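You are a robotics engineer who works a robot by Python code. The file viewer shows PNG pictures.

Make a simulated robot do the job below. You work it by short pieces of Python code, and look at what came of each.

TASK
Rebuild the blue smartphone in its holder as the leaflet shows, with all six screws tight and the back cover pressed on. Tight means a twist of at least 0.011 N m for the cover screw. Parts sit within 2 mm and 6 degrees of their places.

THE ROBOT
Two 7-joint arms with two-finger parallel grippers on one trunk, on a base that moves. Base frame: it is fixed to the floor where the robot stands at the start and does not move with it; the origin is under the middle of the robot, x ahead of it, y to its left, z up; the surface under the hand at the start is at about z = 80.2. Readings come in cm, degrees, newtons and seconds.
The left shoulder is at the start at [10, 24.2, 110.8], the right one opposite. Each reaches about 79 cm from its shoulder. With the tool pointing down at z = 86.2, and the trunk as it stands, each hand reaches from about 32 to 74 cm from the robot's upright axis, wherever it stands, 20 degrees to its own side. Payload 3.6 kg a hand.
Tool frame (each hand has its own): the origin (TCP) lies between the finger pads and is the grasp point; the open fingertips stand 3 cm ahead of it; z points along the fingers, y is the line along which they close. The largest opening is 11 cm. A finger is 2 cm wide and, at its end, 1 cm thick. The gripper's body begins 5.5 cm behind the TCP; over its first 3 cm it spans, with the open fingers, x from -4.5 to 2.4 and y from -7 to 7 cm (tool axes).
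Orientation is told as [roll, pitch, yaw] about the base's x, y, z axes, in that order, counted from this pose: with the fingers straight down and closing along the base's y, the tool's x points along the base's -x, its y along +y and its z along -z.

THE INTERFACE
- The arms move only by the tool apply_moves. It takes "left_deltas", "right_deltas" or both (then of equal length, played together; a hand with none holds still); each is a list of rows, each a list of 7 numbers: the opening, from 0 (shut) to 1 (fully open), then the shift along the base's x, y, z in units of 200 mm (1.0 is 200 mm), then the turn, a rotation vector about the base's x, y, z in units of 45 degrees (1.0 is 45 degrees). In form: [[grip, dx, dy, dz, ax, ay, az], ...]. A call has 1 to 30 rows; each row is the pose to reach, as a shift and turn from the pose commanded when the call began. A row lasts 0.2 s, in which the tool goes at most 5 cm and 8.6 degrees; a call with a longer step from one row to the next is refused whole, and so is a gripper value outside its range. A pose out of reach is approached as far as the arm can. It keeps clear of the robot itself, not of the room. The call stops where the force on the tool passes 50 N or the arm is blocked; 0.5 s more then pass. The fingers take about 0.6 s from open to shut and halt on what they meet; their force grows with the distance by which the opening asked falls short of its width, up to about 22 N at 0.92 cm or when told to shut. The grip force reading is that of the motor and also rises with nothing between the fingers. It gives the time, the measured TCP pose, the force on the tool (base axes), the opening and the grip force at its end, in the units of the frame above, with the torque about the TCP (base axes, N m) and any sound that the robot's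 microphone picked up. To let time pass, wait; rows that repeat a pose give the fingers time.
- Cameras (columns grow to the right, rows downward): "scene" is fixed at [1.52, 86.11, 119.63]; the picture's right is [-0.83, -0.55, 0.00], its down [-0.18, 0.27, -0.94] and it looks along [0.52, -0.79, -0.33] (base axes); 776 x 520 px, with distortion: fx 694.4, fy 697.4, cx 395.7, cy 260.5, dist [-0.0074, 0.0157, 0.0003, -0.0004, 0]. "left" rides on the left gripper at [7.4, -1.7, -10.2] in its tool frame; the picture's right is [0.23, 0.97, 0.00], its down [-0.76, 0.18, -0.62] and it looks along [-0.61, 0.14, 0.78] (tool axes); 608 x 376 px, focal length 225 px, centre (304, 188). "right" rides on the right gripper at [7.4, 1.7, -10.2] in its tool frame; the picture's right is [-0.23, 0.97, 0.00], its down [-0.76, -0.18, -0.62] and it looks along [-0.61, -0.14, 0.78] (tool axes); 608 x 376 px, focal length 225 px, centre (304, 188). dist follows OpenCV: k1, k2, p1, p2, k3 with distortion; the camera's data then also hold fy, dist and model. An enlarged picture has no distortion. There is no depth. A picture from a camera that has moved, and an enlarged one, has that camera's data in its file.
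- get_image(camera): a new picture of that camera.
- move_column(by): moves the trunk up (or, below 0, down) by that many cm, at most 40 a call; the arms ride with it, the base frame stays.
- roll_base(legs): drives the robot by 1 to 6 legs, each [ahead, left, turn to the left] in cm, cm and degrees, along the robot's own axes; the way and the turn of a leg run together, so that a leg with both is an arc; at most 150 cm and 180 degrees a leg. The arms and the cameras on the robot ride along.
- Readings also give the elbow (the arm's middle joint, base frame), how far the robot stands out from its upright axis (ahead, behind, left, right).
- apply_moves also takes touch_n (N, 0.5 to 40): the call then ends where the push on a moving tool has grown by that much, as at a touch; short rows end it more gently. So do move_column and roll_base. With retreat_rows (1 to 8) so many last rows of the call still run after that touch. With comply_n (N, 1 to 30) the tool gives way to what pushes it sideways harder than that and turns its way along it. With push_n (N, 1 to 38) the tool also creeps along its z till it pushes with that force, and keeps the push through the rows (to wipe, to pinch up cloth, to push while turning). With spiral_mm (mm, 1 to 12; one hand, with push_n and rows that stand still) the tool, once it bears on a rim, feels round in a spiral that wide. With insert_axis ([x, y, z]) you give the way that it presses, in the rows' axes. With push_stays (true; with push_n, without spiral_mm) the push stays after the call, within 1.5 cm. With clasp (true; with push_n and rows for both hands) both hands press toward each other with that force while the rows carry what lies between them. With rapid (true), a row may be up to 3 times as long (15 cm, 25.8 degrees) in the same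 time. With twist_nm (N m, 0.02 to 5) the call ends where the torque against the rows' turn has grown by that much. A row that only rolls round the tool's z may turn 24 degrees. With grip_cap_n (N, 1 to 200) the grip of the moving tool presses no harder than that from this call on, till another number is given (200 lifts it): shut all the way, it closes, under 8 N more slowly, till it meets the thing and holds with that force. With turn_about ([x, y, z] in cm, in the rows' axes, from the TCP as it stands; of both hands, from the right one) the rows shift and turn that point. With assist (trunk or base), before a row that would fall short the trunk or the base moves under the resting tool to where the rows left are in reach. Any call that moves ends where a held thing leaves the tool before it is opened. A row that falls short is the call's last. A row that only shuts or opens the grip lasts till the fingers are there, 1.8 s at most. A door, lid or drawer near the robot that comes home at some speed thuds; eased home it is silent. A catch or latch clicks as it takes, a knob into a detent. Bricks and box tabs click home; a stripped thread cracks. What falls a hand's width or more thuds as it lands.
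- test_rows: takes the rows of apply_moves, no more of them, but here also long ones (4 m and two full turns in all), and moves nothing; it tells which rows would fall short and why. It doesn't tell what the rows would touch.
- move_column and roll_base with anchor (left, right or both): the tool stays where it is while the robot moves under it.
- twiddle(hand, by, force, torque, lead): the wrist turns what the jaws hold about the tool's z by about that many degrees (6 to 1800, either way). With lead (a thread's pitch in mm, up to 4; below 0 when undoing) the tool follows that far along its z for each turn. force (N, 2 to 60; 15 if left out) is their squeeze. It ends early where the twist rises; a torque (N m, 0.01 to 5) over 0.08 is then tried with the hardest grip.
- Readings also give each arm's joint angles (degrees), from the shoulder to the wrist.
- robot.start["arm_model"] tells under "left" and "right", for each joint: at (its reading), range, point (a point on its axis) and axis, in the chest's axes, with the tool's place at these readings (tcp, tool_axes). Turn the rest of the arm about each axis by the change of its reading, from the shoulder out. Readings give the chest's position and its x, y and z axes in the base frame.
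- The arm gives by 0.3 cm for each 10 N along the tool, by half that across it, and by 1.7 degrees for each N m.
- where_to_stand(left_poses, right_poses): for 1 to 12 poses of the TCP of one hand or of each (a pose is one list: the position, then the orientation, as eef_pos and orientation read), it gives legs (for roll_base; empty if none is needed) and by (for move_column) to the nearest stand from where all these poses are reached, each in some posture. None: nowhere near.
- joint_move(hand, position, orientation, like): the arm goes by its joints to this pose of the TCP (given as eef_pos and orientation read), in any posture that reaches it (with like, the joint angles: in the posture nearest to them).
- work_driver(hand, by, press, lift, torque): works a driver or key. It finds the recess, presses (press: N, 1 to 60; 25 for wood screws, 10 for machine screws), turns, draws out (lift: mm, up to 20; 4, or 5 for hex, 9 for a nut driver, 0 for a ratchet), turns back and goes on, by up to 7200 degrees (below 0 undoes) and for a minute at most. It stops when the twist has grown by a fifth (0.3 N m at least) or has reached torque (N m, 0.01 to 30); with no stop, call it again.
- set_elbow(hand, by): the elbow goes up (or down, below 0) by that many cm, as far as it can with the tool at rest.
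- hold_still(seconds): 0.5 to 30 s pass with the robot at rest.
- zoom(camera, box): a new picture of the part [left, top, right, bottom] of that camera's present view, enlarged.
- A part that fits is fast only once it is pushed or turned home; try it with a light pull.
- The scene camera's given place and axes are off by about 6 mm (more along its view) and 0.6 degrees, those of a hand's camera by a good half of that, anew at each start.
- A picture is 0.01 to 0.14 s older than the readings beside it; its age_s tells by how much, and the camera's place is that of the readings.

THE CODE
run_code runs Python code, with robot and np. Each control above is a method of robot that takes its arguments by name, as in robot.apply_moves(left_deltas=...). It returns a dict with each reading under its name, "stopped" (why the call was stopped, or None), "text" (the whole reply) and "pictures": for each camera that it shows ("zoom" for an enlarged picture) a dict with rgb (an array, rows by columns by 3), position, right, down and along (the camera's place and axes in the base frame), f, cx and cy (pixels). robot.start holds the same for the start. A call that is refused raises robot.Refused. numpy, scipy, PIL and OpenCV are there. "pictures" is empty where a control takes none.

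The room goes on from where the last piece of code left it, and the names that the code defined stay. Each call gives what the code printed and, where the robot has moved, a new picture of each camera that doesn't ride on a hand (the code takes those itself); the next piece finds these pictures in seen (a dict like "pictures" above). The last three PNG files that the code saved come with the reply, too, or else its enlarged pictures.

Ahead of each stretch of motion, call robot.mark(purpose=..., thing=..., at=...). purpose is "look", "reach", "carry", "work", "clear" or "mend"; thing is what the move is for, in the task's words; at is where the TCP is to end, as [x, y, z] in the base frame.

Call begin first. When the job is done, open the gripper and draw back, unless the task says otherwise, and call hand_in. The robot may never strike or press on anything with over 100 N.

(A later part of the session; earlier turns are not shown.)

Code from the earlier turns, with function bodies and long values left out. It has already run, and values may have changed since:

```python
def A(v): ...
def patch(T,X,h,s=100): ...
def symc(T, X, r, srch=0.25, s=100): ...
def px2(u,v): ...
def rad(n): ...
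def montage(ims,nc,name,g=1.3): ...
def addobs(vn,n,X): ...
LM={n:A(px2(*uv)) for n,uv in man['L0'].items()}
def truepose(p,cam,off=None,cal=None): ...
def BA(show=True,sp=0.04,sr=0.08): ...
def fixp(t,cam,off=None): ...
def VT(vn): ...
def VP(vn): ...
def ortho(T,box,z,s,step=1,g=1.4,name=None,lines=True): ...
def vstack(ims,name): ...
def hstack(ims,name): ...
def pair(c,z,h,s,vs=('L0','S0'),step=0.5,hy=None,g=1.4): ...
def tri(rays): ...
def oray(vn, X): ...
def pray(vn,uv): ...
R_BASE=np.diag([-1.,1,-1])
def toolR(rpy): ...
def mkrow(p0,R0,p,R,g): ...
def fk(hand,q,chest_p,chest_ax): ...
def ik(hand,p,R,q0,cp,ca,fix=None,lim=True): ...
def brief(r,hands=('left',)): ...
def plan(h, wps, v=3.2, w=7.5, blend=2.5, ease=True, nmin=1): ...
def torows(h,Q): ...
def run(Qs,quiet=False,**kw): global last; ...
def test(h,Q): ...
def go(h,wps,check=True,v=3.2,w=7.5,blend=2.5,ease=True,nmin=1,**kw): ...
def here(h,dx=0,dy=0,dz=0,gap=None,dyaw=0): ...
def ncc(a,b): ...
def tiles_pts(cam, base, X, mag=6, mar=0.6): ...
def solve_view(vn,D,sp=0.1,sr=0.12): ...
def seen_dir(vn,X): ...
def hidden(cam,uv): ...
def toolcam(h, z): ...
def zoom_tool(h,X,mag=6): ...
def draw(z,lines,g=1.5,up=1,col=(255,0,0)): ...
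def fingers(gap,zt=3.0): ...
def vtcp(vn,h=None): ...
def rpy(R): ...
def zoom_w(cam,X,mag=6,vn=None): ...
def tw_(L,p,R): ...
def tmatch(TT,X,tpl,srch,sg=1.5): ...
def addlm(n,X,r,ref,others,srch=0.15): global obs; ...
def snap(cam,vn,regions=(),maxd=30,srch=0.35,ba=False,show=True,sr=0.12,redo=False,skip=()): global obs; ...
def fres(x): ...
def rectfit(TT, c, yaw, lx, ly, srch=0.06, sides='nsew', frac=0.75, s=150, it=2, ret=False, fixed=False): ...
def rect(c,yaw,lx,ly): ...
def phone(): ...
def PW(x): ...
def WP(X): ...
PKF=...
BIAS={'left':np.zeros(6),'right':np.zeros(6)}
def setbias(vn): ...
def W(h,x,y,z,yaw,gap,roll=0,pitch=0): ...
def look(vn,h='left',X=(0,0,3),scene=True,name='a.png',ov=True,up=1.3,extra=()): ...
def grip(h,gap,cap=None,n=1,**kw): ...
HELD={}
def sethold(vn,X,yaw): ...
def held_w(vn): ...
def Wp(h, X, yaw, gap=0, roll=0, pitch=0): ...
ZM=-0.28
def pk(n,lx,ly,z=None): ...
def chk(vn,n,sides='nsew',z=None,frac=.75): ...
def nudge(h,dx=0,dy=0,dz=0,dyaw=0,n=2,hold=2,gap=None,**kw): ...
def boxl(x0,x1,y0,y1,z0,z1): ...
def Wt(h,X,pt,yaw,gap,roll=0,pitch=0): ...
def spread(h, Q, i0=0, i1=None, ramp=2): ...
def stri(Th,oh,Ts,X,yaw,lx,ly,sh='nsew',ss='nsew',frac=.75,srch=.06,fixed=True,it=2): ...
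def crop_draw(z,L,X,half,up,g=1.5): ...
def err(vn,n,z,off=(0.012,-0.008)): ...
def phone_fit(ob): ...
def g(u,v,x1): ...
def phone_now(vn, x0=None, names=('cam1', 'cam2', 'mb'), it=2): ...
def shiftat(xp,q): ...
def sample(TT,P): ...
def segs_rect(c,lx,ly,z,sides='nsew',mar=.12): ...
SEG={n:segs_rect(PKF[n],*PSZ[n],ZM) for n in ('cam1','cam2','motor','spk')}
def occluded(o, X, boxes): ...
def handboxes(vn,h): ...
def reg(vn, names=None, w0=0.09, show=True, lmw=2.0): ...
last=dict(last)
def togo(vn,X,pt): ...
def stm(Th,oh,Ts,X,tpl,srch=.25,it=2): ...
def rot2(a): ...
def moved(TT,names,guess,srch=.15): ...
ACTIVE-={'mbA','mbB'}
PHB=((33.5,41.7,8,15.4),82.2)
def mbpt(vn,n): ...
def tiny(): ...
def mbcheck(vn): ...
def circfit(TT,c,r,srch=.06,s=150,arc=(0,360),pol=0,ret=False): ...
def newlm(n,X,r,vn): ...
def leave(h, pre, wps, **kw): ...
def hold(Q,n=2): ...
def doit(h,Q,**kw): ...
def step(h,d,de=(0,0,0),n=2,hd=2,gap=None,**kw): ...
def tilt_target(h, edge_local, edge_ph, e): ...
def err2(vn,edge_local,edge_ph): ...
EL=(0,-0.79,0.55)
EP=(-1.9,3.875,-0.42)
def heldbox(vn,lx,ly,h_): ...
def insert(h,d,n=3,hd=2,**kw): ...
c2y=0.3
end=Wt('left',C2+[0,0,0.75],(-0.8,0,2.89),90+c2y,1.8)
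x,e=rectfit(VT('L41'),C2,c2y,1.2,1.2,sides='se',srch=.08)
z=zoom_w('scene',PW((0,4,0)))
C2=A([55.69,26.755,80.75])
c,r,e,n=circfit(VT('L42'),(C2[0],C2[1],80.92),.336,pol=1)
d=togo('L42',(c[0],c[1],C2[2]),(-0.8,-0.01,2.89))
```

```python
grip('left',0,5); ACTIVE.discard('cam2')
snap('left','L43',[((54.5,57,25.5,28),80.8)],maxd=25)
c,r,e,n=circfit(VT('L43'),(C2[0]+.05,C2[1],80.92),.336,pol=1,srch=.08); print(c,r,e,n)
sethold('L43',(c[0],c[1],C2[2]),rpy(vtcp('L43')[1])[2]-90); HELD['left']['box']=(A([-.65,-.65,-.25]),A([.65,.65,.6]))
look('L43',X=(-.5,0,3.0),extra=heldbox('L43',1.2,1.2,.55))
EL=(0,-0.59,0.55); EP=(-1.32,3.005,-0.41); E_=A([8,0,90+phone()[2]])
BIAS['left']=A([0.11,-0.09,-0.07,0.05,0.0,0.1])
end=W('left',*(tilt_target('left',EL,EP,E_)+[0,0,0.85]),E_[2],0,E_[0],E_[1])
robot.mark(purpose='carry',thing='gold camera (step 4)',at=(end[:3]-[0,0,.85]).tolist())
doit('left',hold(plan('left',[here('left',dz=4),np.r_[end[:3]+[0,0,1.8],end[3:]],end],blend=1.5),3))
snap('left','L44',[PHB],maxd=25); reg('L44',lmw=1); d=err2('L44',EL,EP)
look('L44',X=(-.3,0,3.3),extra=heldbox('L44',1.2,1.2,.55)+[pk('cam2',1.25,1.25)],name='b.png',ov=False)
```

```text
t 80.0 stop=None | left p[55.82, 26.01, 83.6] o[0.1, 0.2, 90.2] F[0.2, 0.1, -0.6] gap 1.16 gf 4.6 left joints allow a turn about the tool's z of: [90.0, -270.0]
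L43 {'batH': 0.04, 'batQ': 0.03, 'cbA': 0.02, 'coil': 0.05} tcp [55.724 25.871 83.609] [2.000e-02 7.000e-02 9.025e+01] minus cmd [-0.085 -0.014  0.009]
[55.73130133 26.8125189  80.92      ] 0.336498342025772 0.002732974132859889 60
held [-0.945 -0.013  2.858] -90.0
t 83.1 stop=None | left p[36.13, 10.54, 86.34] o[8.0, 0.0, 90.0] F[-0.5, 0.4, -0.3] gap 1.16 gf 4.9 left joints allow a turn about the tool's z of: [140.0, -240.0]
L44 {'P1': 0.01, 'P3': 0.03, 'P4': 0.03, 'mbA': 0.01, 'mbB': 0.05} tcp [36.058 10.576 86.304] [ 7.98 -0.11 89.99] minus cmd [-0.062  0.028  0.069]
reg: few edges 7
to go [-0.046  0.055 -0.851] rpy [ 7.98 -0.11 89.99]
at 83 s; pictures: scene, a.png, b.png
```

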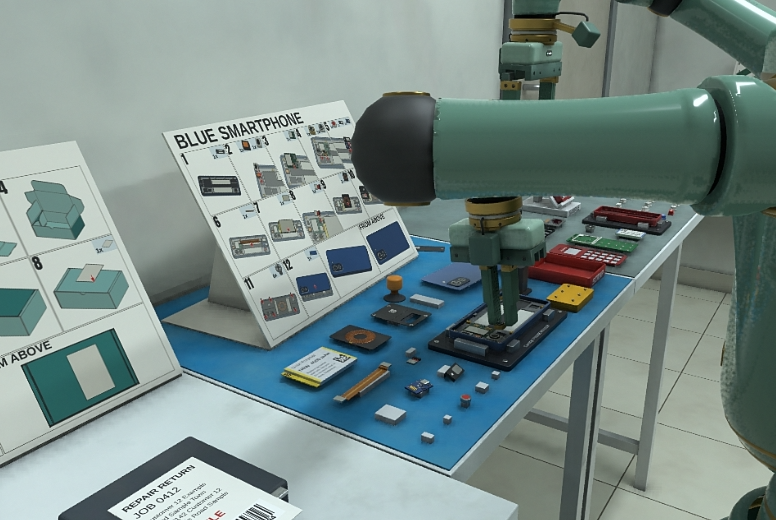

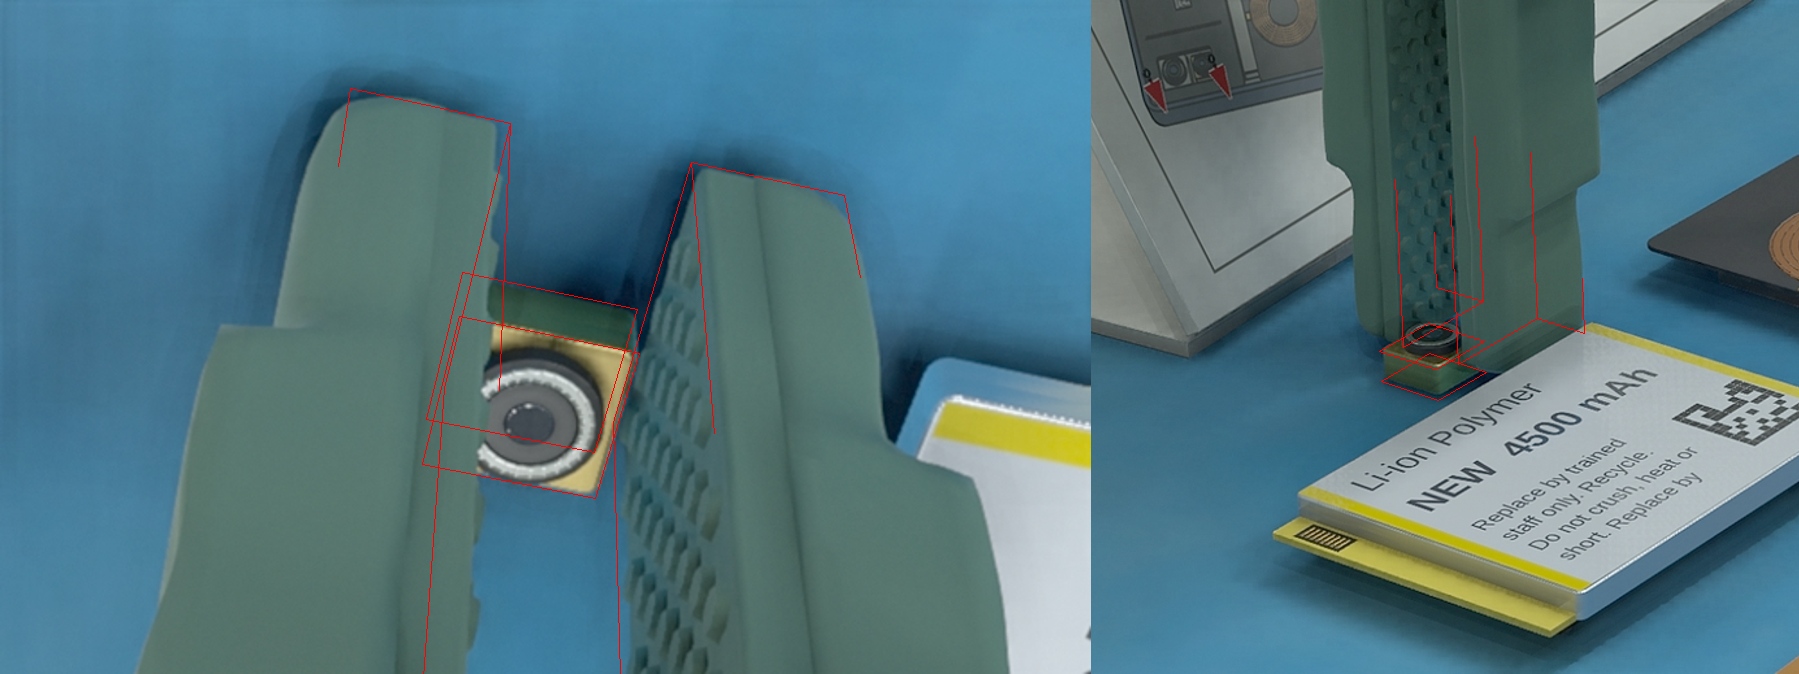

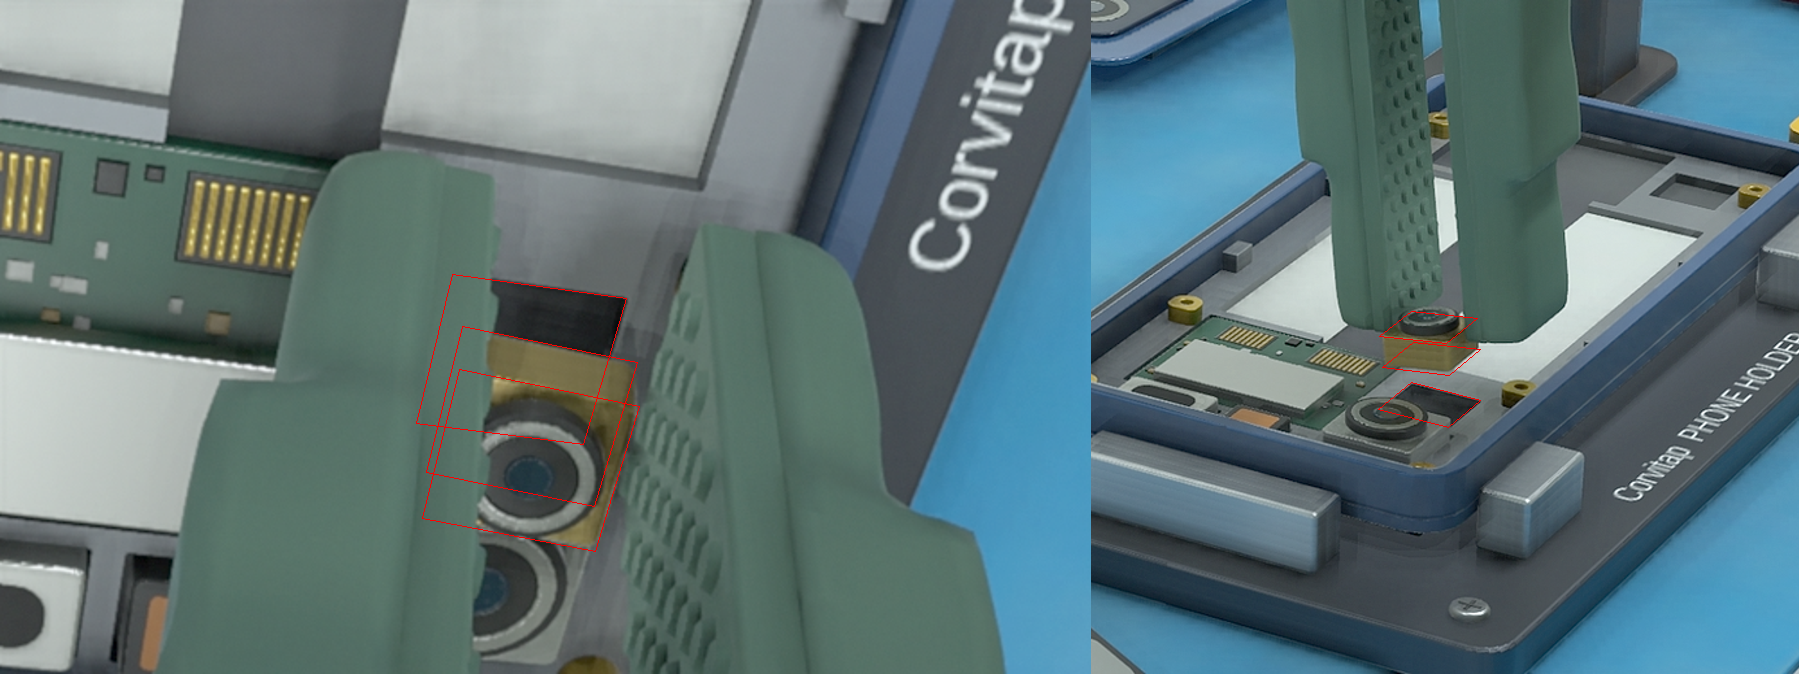

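```python
def inframe(TT,p,Rf):
    out=[]
    for t in TT:
        q=dict(t); q.update(position=Rf.T@(A(t['position'])-p),right=Rf.T@A(t['right']),down=Rf.T@A(t['down']),along=Rf.T@A(t['along'])); out.append(q)
    return out
def handframe(vn,extraT=()):
    p,R=vtcp(vn); Rf=R@R_BASE
    zs=zoom_w('scene',p+R@A((0,0,3))); zs=dict(zs); zs['position']=zs['position']+SCB
    return inframe(VT(vn)+list(extraT),p,Rf),inframe([zs],p,Rf)
SCB=A([0.007,-0.029,0])
def flip(v): return A(v)*[-1,1,-1]
Th,Ts=handframe('L44'); X=flip(HELD['left']['pt'])+[0,0,.17]
for k in range(3):
    a,ra,ea,_=circfit(Th,X,.336,pol=1,arc=(-100,190)); b,rb,eb,_=circfit(Ts,X,.336,pol=1,srch=.1)
    oh=Th[0]['position']; os_=Ts[0]['position']; Y,e=tri([(oh,a-oh),(os_,b-os_)]); X=oh+(a-oh)*(Y[2]-oh[2])/(a[2]-oh[2]); print(np.round(a,3),np.round(b,3),round(ra,3),round(rb,3),e,np.round(X,3))
hstack([(255*(patch(T,X,1,200)/255.)**.7).astype(np.uint8) for T in (Th,Ts)]+[(255*(patch(T,X-[0,0,.17],1,200)/255.)**.7).astype(np.uint8) for T in (Th,Ts)],'a.png')
```

```text
[ 0.949 -0.014 -2.688] [ 0.853 -0.043 -2.688] 0.329 0.313 [0.006, 0.006] [ 0.929 -0.018 -2.658]
[ 0.929 -0.018 -2.658] [ 9.030e-01  1.000e-03 -2.658e+00] 0.328 0.307 [0.014, 0.014] [ 0.925 -0.019 -2.652]
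[ 0.925 -0.019 -2.652] [ 0.942  0.003 -2.652] 0.328 0.312 [0.006, 0.006] [ 0.929 -0.018 -2.659]
at 83 s; pictures: a.png
```

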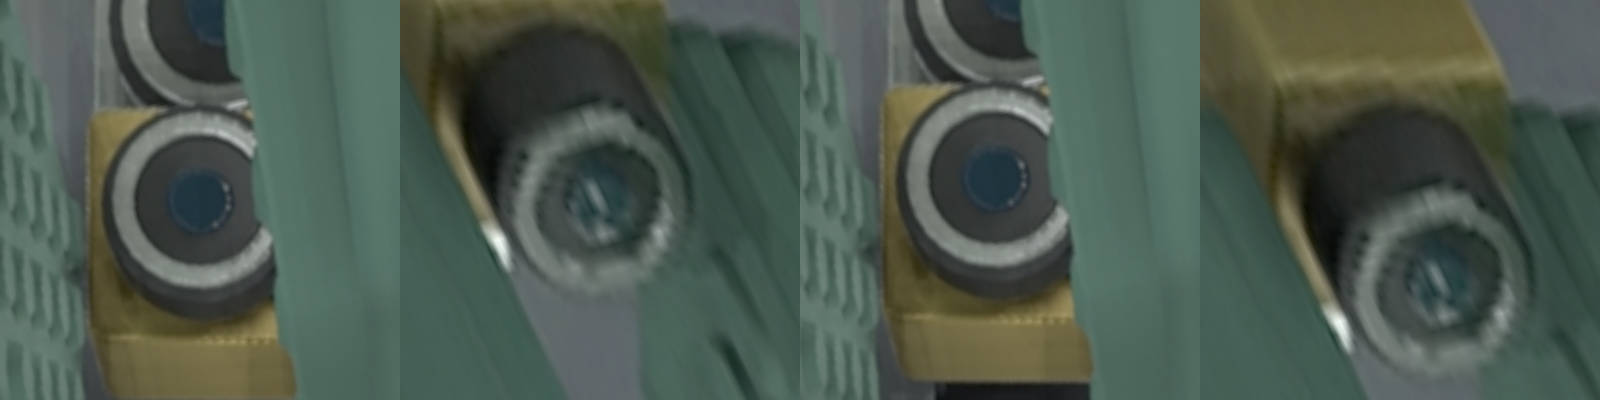

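```python
HELD['left']['pt']=A([-0.922,-0.016,2.83]); E_=A([9,0,90+phone()[2]]); EP=(-1.325,3.005,-0.40)
p,R=vtcp('L44'); d=tilt_target('left',EL,EP,E_)-p; print(d)
step('left',d+[0.01,-0.03,0.19],E_-rpy(R),n=3,hd=3)
snap('left','L45',[PHB],maxd=25); d=err2('L45',EL,EP)
x,e=rectfit(VT('L45'),PW((*PKF['cam2'],ZM)),phone()[2],1.25,1.25,sides='e',frac=.5,srch=.05); print(WP((x[0],x[1],0))[:2]-PKF['cam2'],e)
look('L45',X=(-.3,0,3.3),extra=heldbox('L45',1.18,1.18,.55)+[pk('cam2',1.25,1.25)],ov=False)
```

```text
[ 5.96694168e-05  8.50665343e-02 -8.64793179e-01]
t 84.4 stop=None | left p[36.07, 10.62, 85.75] o[9.3, 0.1, 89.5] F[-0.4, -0.7, 0.2] gap 1.16 gf 5.1 left joints allow a turn about the tool's z of: [140.0, -240.0]
L45 {'P3': 0.03, 'P4': 0.03, 'mbA': 0.01, 'mbB': 0.06} tcp [35.993 10.657 85.731] [9.080e+00 8.000e-02 8.943e+01] minus cmd [-0.137  0.054  0.171]
to go [ 0.064  0.009 -0.291] rpy [9.080e+00 8.000e-02 8.943e+01]
[-8.95184331e-05 -9.68155276e-03] 0.0011235152624251565
at 84 s; pictures: scene, a.png
```

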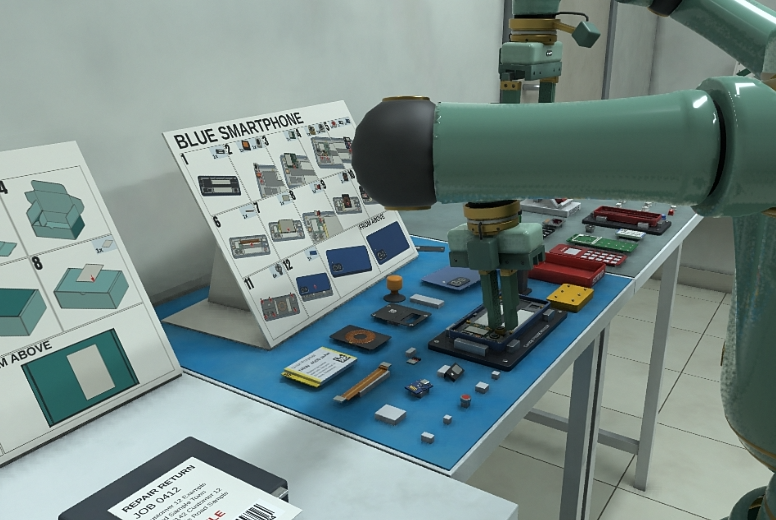

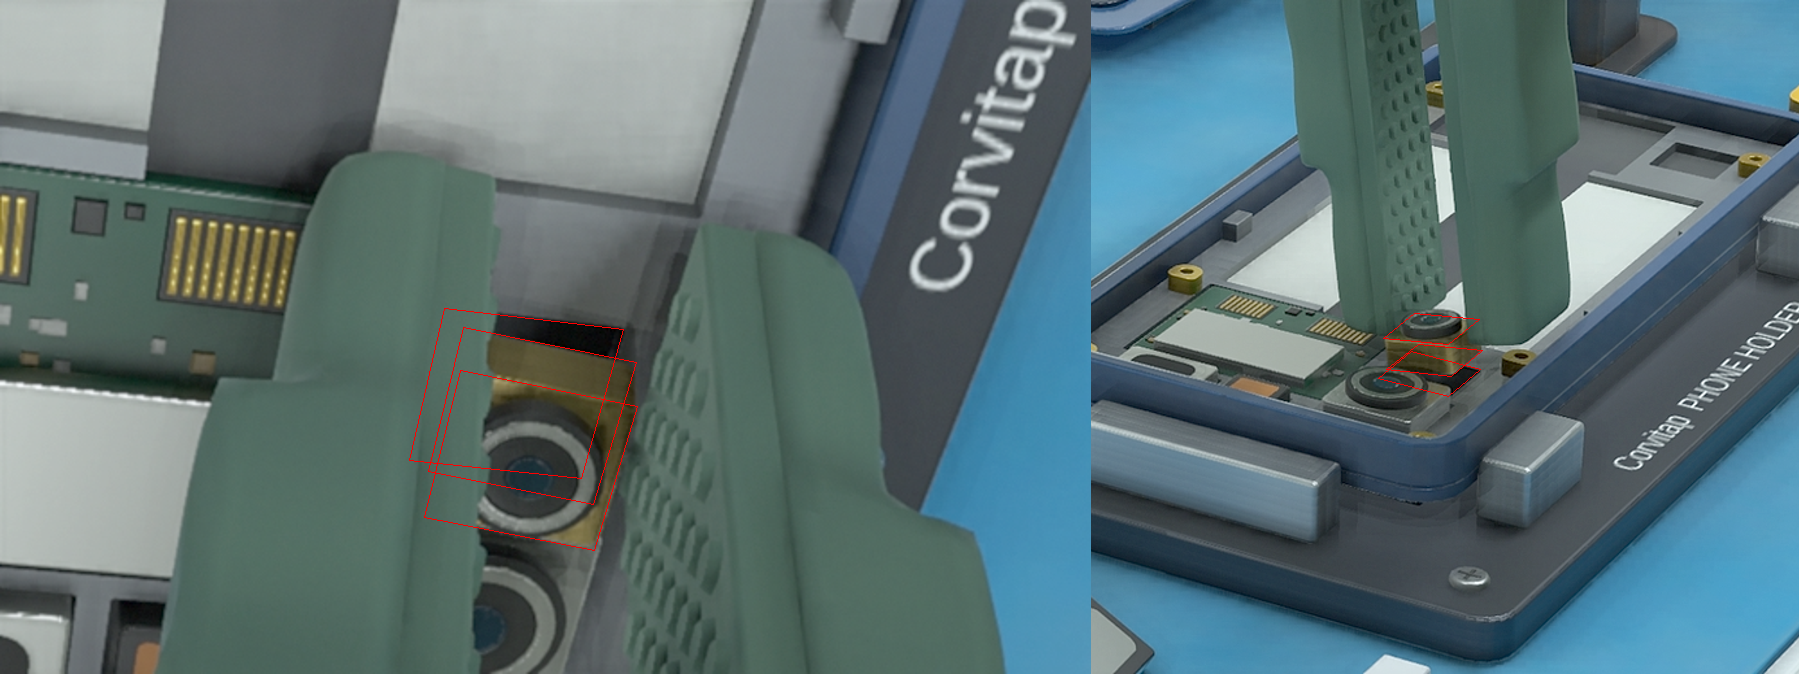

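```python
CMD_=here('left',0.045,-0.016,-0.05,dyaw=.3); Q=[CMD_]+[here('left',0.045,-0.016,z,dyaw=.3) for z in (-.17,-.28,-.28,-.28)]
run({'left':A(Q)}); print(last['left_mean force'])
snap('left','L46',[PHB],maxd=25); d=err2('L46',EL,EP)
look('L46',X=(-.3,0,3.3),extra=heldbox('L46',1.18,1.18,.55)+[pk('cam2',1.25,1.25)],ov=False)
```

```text
t 85.6 stop=None | left p[36.19, 10.74, 85.37] o[9.1, 0.1, 90.2] F[0.1, 0.8, 0.7] gap 1.16 gf 4.3 left joints allow a turn about the tool's z of: [140.0, -240.0]
[0.34, 0.34, 0.68]
L46 {'P3': 0.03, 'P4': 0.03, 'mbA': 0.05} tcp [36.096 10.716 85.369] [9.090e+00 6.000e-02 8.992e+01] minus cmd [-0.079  0.129  0.088]
to go [-0.03  -0.051  0.072] rpy [9.090e+00 6.000e-02 8.992e+01]
at 86 s; pictures: scene, a.png
```

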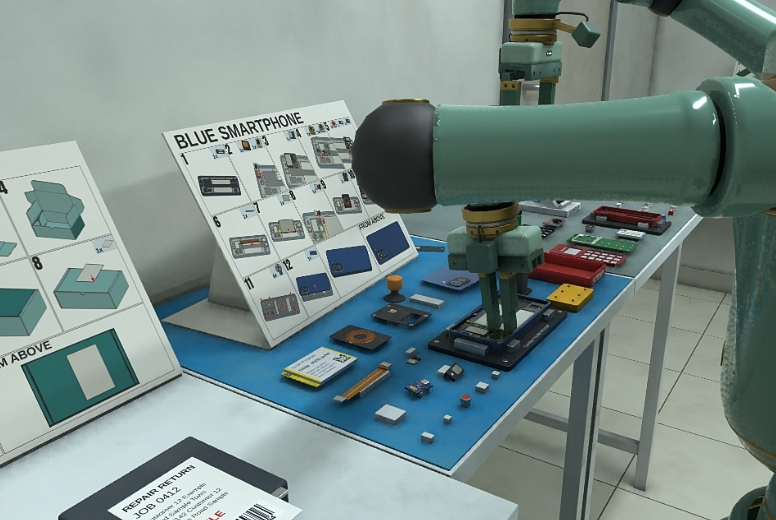

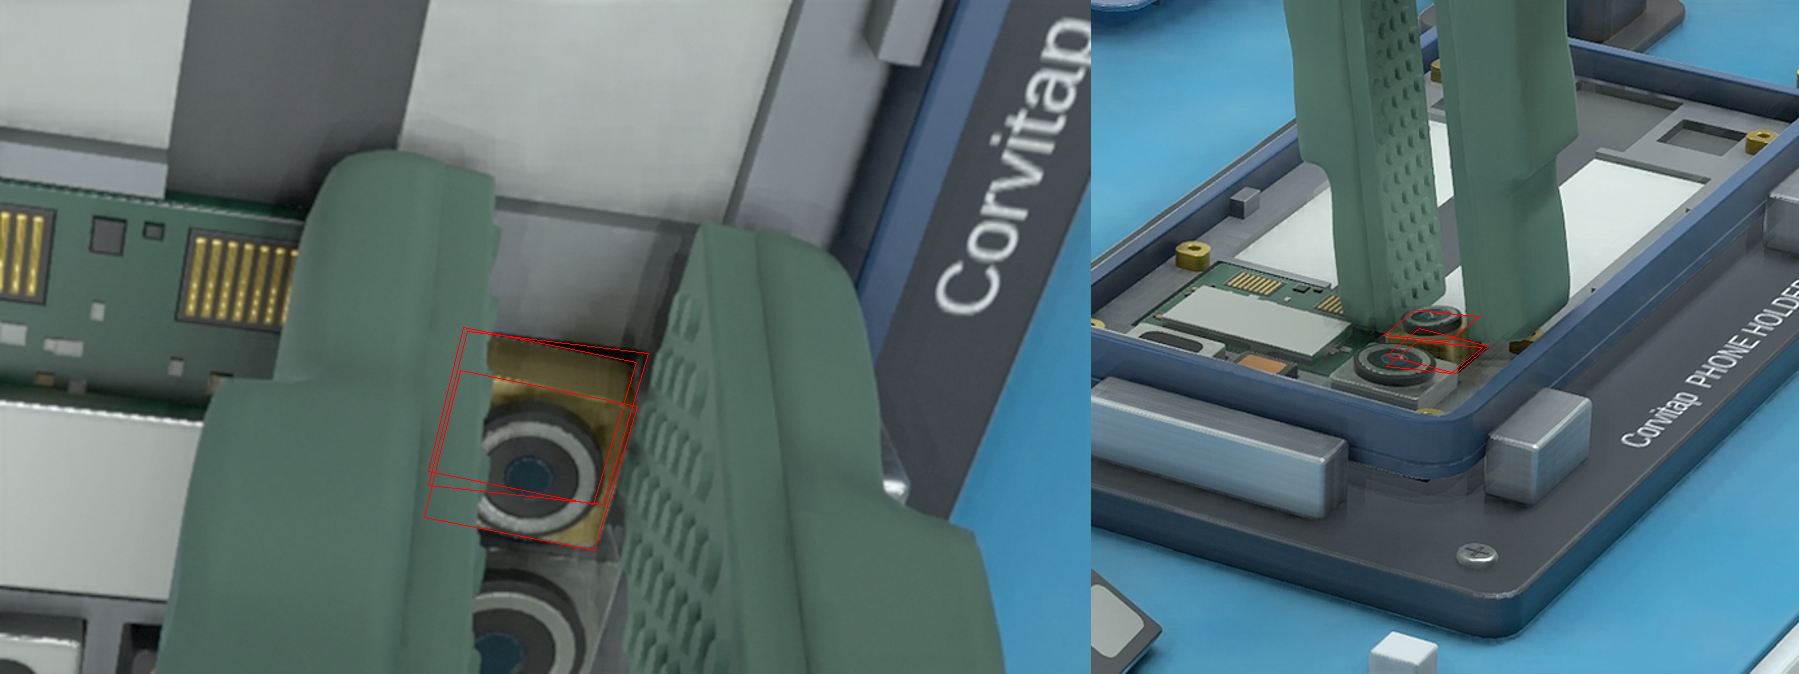

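```python
step('left',(0,0,0.04),n=1,hd=0,gap=1.55); del HELD['left']; del SEG['cam2']
snap('left','L47',[PHB],maxd=25)
c,r,e,n=circfit(VT('L47'),PW((*PKF['cam2'],0.26)),.33,pol=1,srch=.08); print(WP(c),r,e,n)
look('L47',X=(-.3,0,3.3),extra=[pk('cam2',1.25,1.25),pk('cam2',1.2,1.2,.09)],ov=False)
print(LM['cbA'])
zb=LM['cbA'][2]; ims=[]
U,ya,yb,e=stri(VT('L2'),VP('L2')['position'],VT('S0'),(38.02,26.05,81.33),-15,.75,.72,srch=.1,fixed=False,it=3,frac=.6); print('usb',U,ya,yb,e)
for vn in ('L2','L3','S0'):
    for c,l in ((U,(.75,.72)),((38.2,26.93,zb),(2.0,2.7))):
        try: x,e,im=rectfit(VT(vn),c,-15,*l,ret=True,srch=.1); print(vn,np.round(x,3),e); ims.append(im)
        except Exception as ex: pass
montage(ims,6,'b.png',1)
```

```text
t 86.3 stop=None | left p[36.24, 10.73, 85.42] o[9.1, 0.1, 90.2] F[-1.5, -0.4, 0.6] gap 1.57 gf 0.4 left joints allow a turn about the tool's z of: [140.0, -240.0]
L47 {'P3': 0.12, 'P4': 0.12, 'mbA': 0.09} tcp [36.083 10.637 85.531] [9.180e+00 2.000e-02 8.989e+01] minus cmd [-0.092  0.05   0.211]
[-1.91576674  3.04928464  0.26      ] 0.32813004096858567 0.0013928884479939563 60
[38.5846906  27.76684254 81.11027587]
usb [38.02399279 26.08309434 81.30977323] -14.910373953656057 -14.254748657765004 [0.005, 0.005]
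L2 [ 38.024  26.083 -14.92    0.735   0.731] 0.0003932578160987521
L2 [ 38.228  26.933 -15.673   1.985   2.515] 0.004083380410251802
L3 [ 38.02   26.077 -14.9     0.736   0.734] 0.0004258590572762677
L3 [ 38.228  26.927 -15.292   2.003   2.524] 0.0029523502693082904
S0 [ 38.034  26.084 -14.556   0.85    0.796] 0.002159323450795697
S0 [ 38.218  26.942 -14.872   1.967   2.52 ] 0.0018182046797549645
at 86 s; pictures: scene, a.png
```

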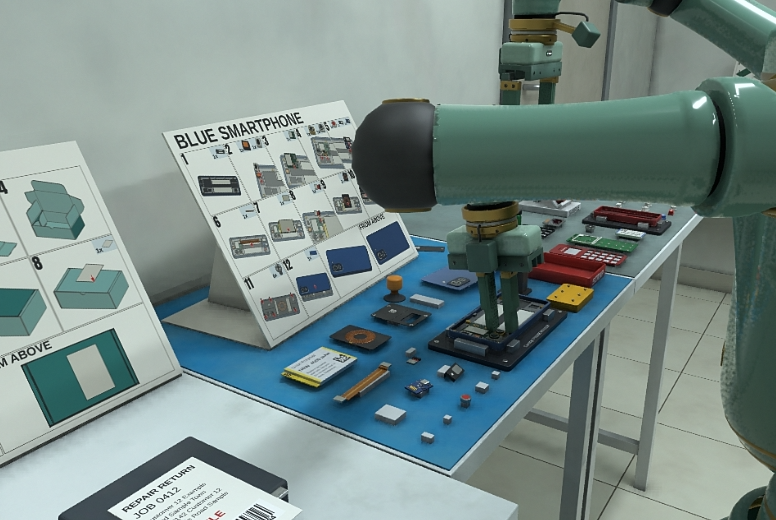

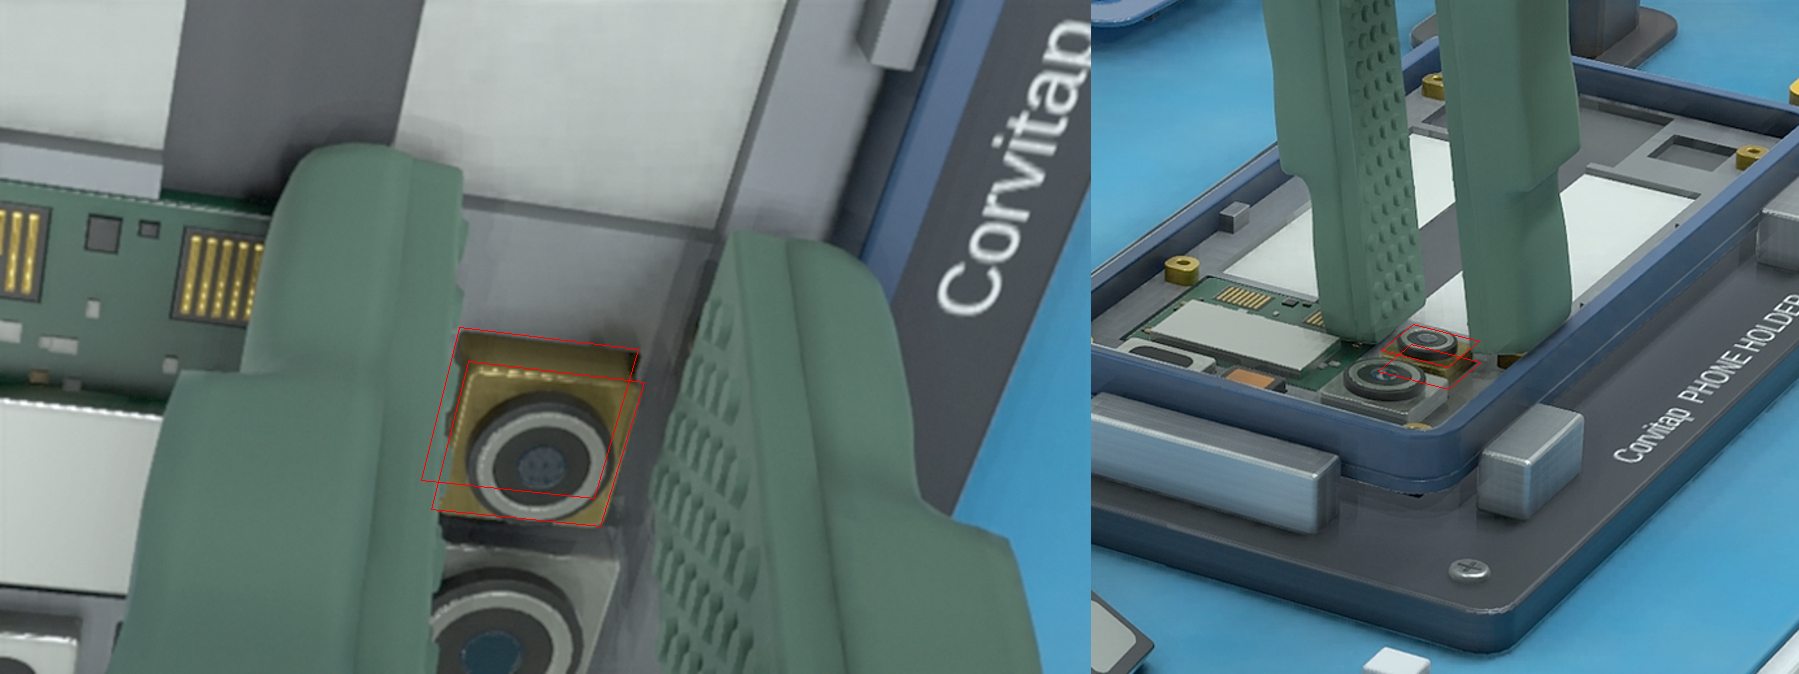

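```python
U=A([38.022,26.08,81.31]); uy=-14.9
BIAS['left']=A([0.09,-0.08,-0.1,0.0,0.0,0.1])
end=Wt('left',U+[0,0,0.65],(0.55,0,2.90),90+uy,1.5)
robot.mark(purpose='reach',thing='charging board (step 5)',at=(end[:3]-[0,0,.65]).tolist())
QL=hold(plan('left',[here('left',dx=.2,dz=3.0),np.r_[end[:3]+[0,0,3.3],end[3:]],end],blend=1.8),3)
QR=plan('right',[A([42,-21,105,0,0,0,11])],nmin=len(QL)-4)
print(test('left',QL),test('right',QR)); run({'left':QL,'right':QR},grip_cap_n=200)
snap('left','L48',[((36,40,24.5,29),81.2)],maxd=25)
x,e,im1=rectfit(VT('L48'),U,uy,.735,.735,ret=True,frac=.6); print(x,e)
d=togo('L48',(x[0],x[1],U[2]),(0.55,-0.015,2.90))
look('L48',X=(0,0,3.3),extra=[rect(U,uy,.85,.8),rect((38.225,26.93,81.11),uy,2.0,2.7)])
x,e,im2=rectfit(VT('L2'),(38.225,26.93,81.11),uy,2.0,2.7,ret=True,srch=.05); print(x,e)
x,e,im3=rectfit(VT('S0'),(38.225,26.93,81.11),uy,2.0,2.7,ret=True,srch=.05); print(x,e)
x,e,im4=rectfit(VT('L1'),(38.225,26.93,81.11),uy,2.0,2.7,ret=True,srch=.05); print(x,e)
hstack([im1,im2,im3,im4],'b.png')
```

```text
every row is in reach every row is in reach
t 89.4 stop=None | left p[38.37, 26.62, 84.79] o[0.1, -0.2, 75.4] F[-0.2, -0.2, 0.1] gap 1.56 gf 0.0 | right p[42.04, -21.07, 104.79] o[0.1, 0.0, -0.1] F[0.3, -0.2, 0.1] gap 11.0 gf 0.0 left joints allow a turn about the tool's z of: [110.0, -270.0] right joints allow a turn about the tool's z of: [350.0, -10.0]
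L48 {'batH': 0.03, 'batQ': 0.01, 'cbA': 0.02, 'coil': 0.04, 'motor': 0.05, 'spk': 0.04} tcp [38.208 26.552 84.891] [-0.12 -0.27 75.15] minus cmd [-0.046  0.021  0.131]
[ 38.02355989  26.08109171 -14.70944877   0.73648409   0.74288227] 0.0005100691982254935
in tool [0.519 0.064 3.579] to go [-0.067  0.053 -0.679]
[ 38.23293362  26.94962264 -15.75192489   1.9840134    2.7042892 ] 0.0031568946820250687
[ 38.22130783  26.95312823 -14.84132092   1.96659148   2.7585202 ] 0.0016250865073160758
[ 38.25266129  26.95616747 -15.02292432   1.98196646   2.70179355] 0.0025838353720981644
at 89 s; pictures: scene, a.png, b.png
```

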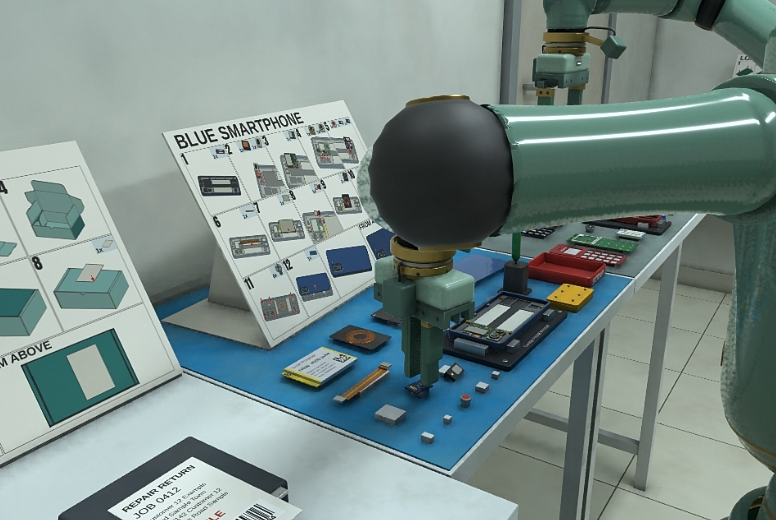

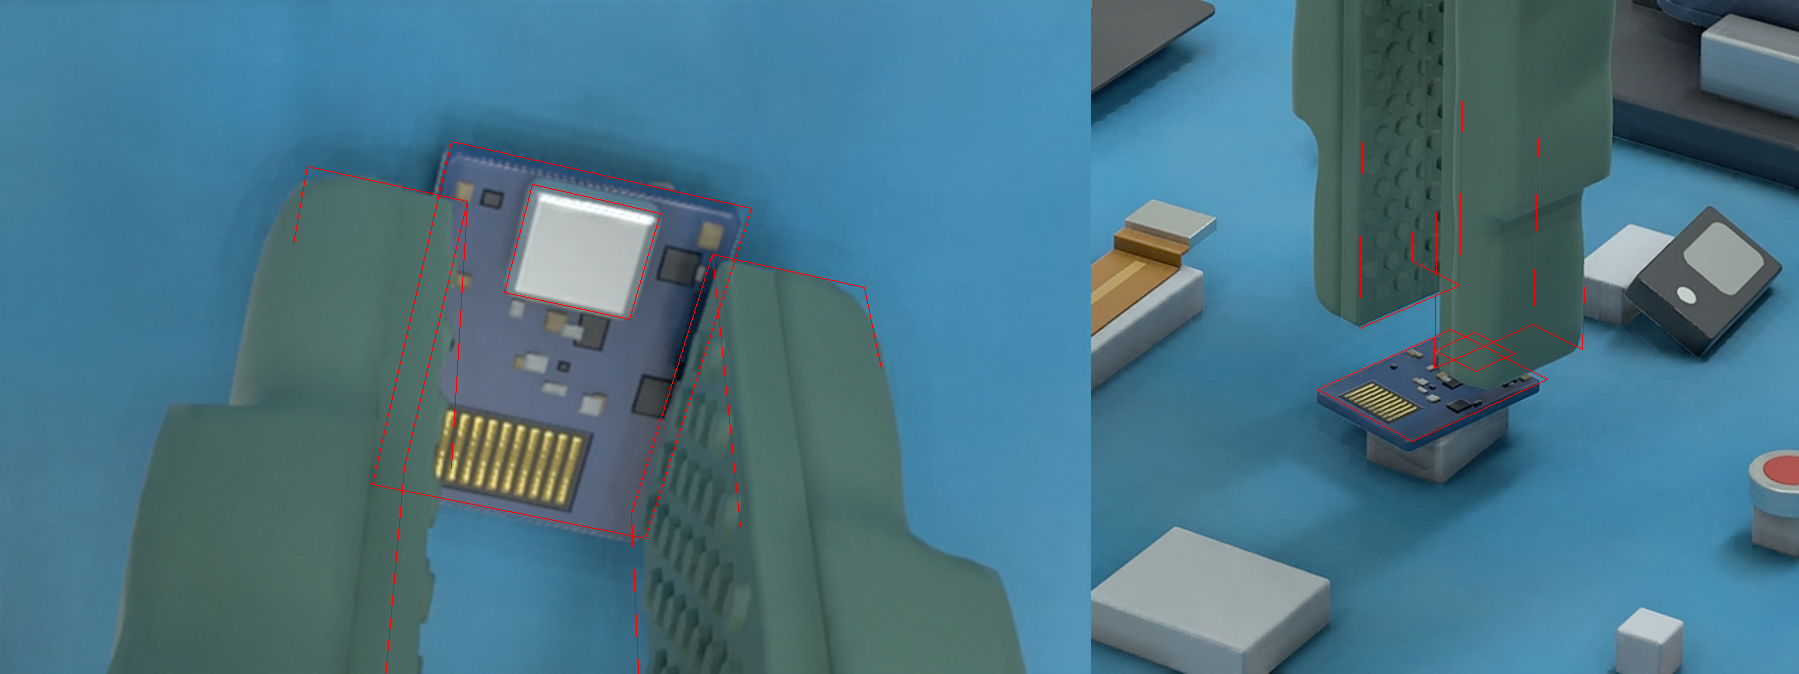

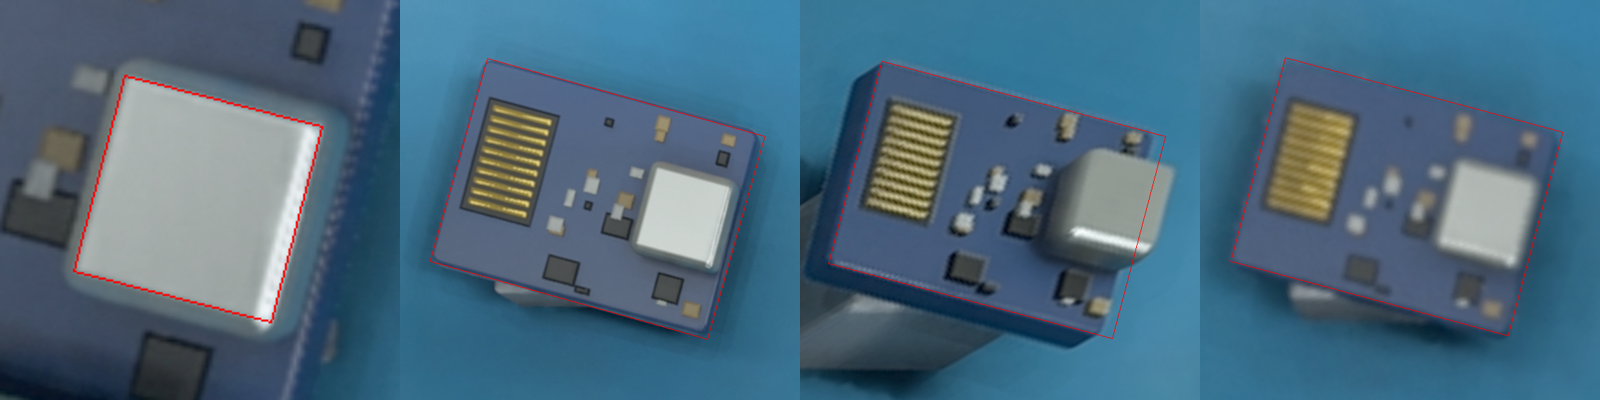

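```python
for vn,sd in (('L2','w'),('L3','w'),('L48','w'),('L2','n'),('L3','n'),('S0','n')):
    x,e=rectfit(VT(vn),(38.237,26.973,81.11),uy,1.98,2.68,sides=sd,srch=.05,frac=.4 if vn=='L48' else .8); print(vn,sd,np.round(rot2(-uy)@(x[:2]-[38.237,26.973]),3),round(x[2],2),round(e,4))
x,e=rectfit(VT('L2'),LM['cbA'],uy,1.12,.68,srch=.06); print(x,e, rot2(-uy)@(x[:2]-[38.237,26.973]))
step('left',d+[-0.04,-0.04,0.02],(0.1,0.25,-0.05),n=3,hd=3)
snap('left','L49',[((36,40,24.5,29),81.2)],maxd=25)
x,e=rectfit(VT('L49'),U,uy,.735,.735,frac=.6); print(x,e)
d=togo('L49',(x[0],x[1],U[2]),(0.55,-0.015,2.90))
look('L49',X=(0,0,3.0),extra=[rect(U,uy,.85,.8),rect((38.237,26.973,81.11),uy,1.98,2.68)])
```

```text
L2 w [-0.    -0.011] -15.32 0.0005
L3 w [-0.    -0.013] -15.18 0.0011
L48 w [0.    0.022] -15.44 0.0019
L2 n [ 0.005 -0.   ] -15.98 0.0036
L3 n [ 0.008 -0.   ] -15.94 0.0046
S0 n [-0.017 -0.   ] -14.72 0.0008
[ 38.58044006  27.77793171 -14.99297467   1.09305022   0.69678495] 0.00026300443461627077 [0.12491792 0.86617646]
t 90.7 stop=None | left p[38.19, 26.48, 84.06] o[-0.1, 0.6, 75.2] F[-0.4, 0.6, -0.2] gap 1.56 gf 0.0 left joints allow a turn about the tool's z of: [110.0, -270.0]
L49 {'batH': 0.02, 'batQ': 0.01, 'cbA': 0.03, 'coil': 0.04, 'motor': 0.03, 'spk': 0.03} tcp [38.049 26.536 84.185] [-0.1   0.5  75.14] minus cmd [-0.098 -0.008  0.084]
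[ 38.02386394  26.08288714 -14.68600741   0.73999985   0.74203903] 0.000528186823354565
in tool [ 0.419 -0.087  2.879] to go [0.103 0.108 0.02 ]
at 91 s; pictures: scene, a.png
```

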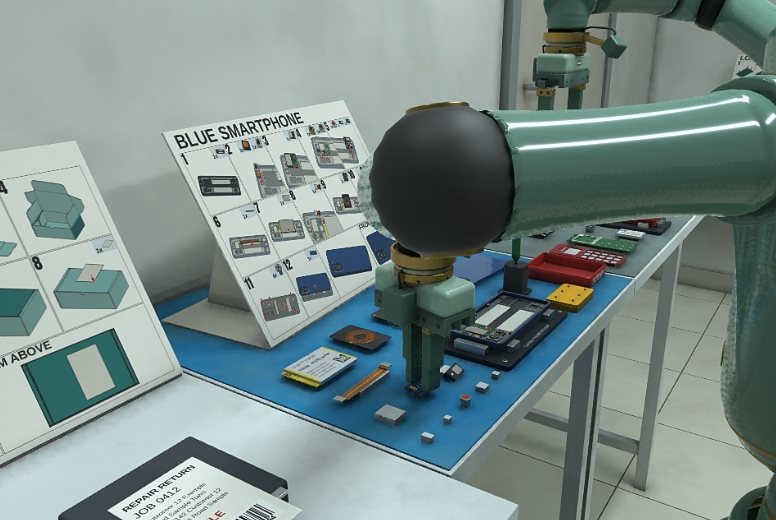

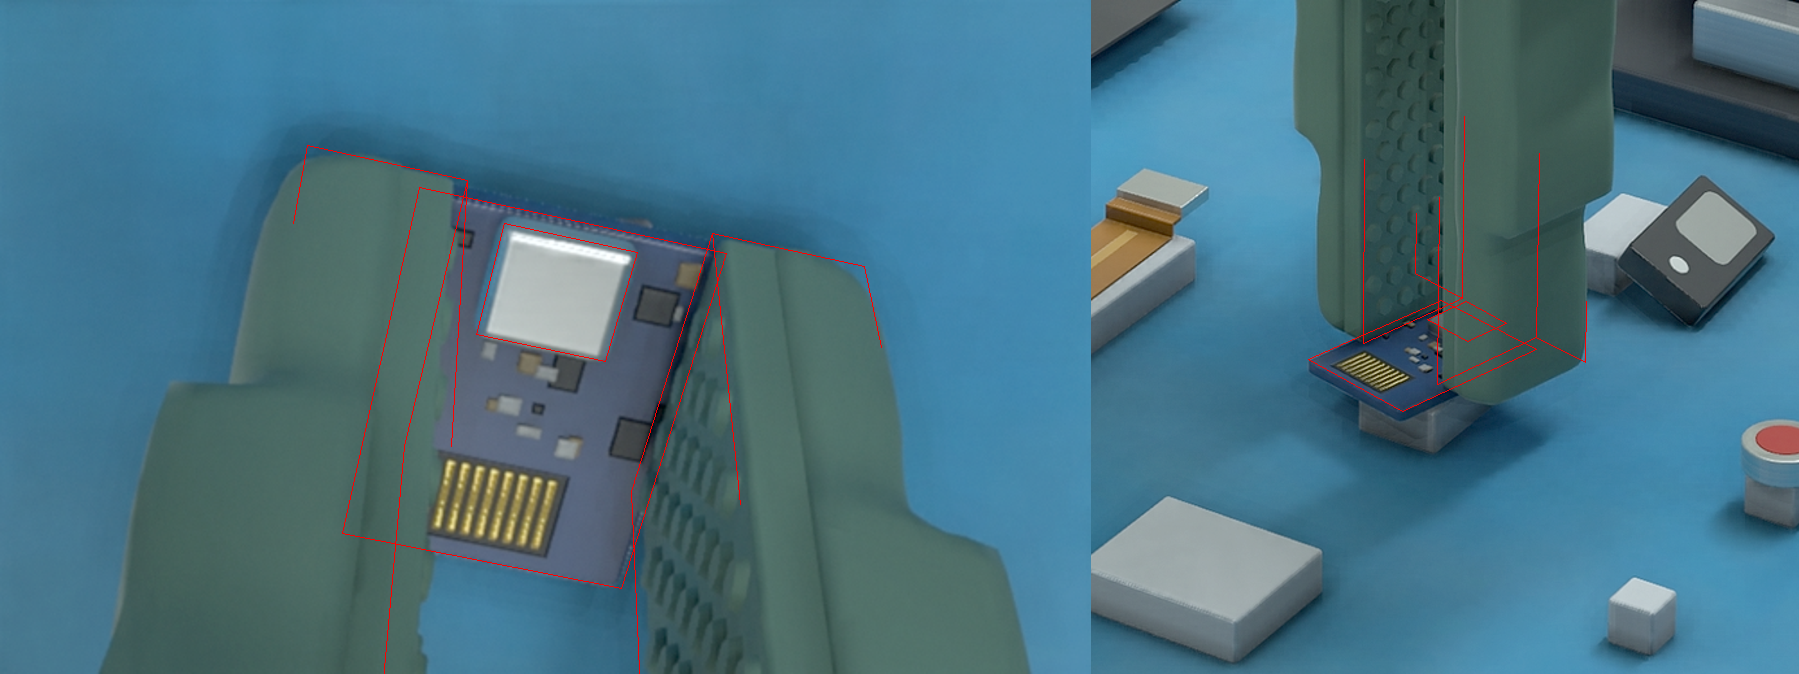

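```python
step('left',(0.1,0.15,0.0),(0,-.2,0),n=1,hd=1); grip('left',0,5); ACTIVE.discard('cbA')
snap('left','L50',[((36,40,24.5,29),81.2)],maxd=25)
x,e=rectfit(VT('L50'),U,uy,.74,.74,frac=.6,srch=.1,sides='swe'); print(x,e)
CBL=rot2(14.95)@(A([38.237,26.968])-[38.0237,26.082]); print(CBL)
byaw=rpy(vtcp('L50')[1])[2]-90
x2,e=rectfit(VT('L50'),np.r_[x[:2]+rot2(byaw)@(CBL+[.125,.871]),81.11],byaw,1.093,.697,sides='swe',srch=.08,frac=.3); print(x2,e,rot2(-byaw)@(x2[:2]-x[:2])-CBL-[.125,.871])
sethold('L50',np.r_[x[:2]+rot2(byaw)@CBL,81.11],byaw); HELD['left']['box']=(A([-1.4,-1.05,-.25]),A([1.4,1.05,.2]))
look('L50',X=(0,0,3.0),extra=heldbox('L50',2.68,1.98,.13))
```

```text
t 91.3 stop=None | left p[38.17, 26.69, 84.08] o[-0.1, 0.6, 75.2] F[0.5, -0.9, 1.1] gap 1.57 gf 0.0 left joints allow a turn about the tool's z of: [110.0, -270.0]
t 92.1 stop=None | left p[38.19, 26.71, 84.11] o[0.0, 0.0, 75.2] F[1.0, -0.1, -0.2] gap 0.83 gf 13.4 left joints allow a turn about the tool's z of: [110.0, -270.0]
L50 {'batH': 0.03, 'batQ': 0.03, 'coil': 0.04, 'motor': 0.01, 'spk': 0.01} tcp [38.164 26.738 84.199] [ 4.000e-02 -2.000e-02  7.514e+01] minus cmd [-0.082  0.044  0.098]
[ 37.99223399  26.0770393  -16.11756816   0.74         0.82911557] 0.0024548502485456924
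[-0.02248667  0.91103635]
[ 38.54259628  27.75770707 -15.22433034   1.093        0.67782105] 0.0021226912092982553 [-0.00146037 -0.01643982]
held [-0.227  0.017  3.09 ] -90.0
at 92 s; pictures: scene, a.png
```

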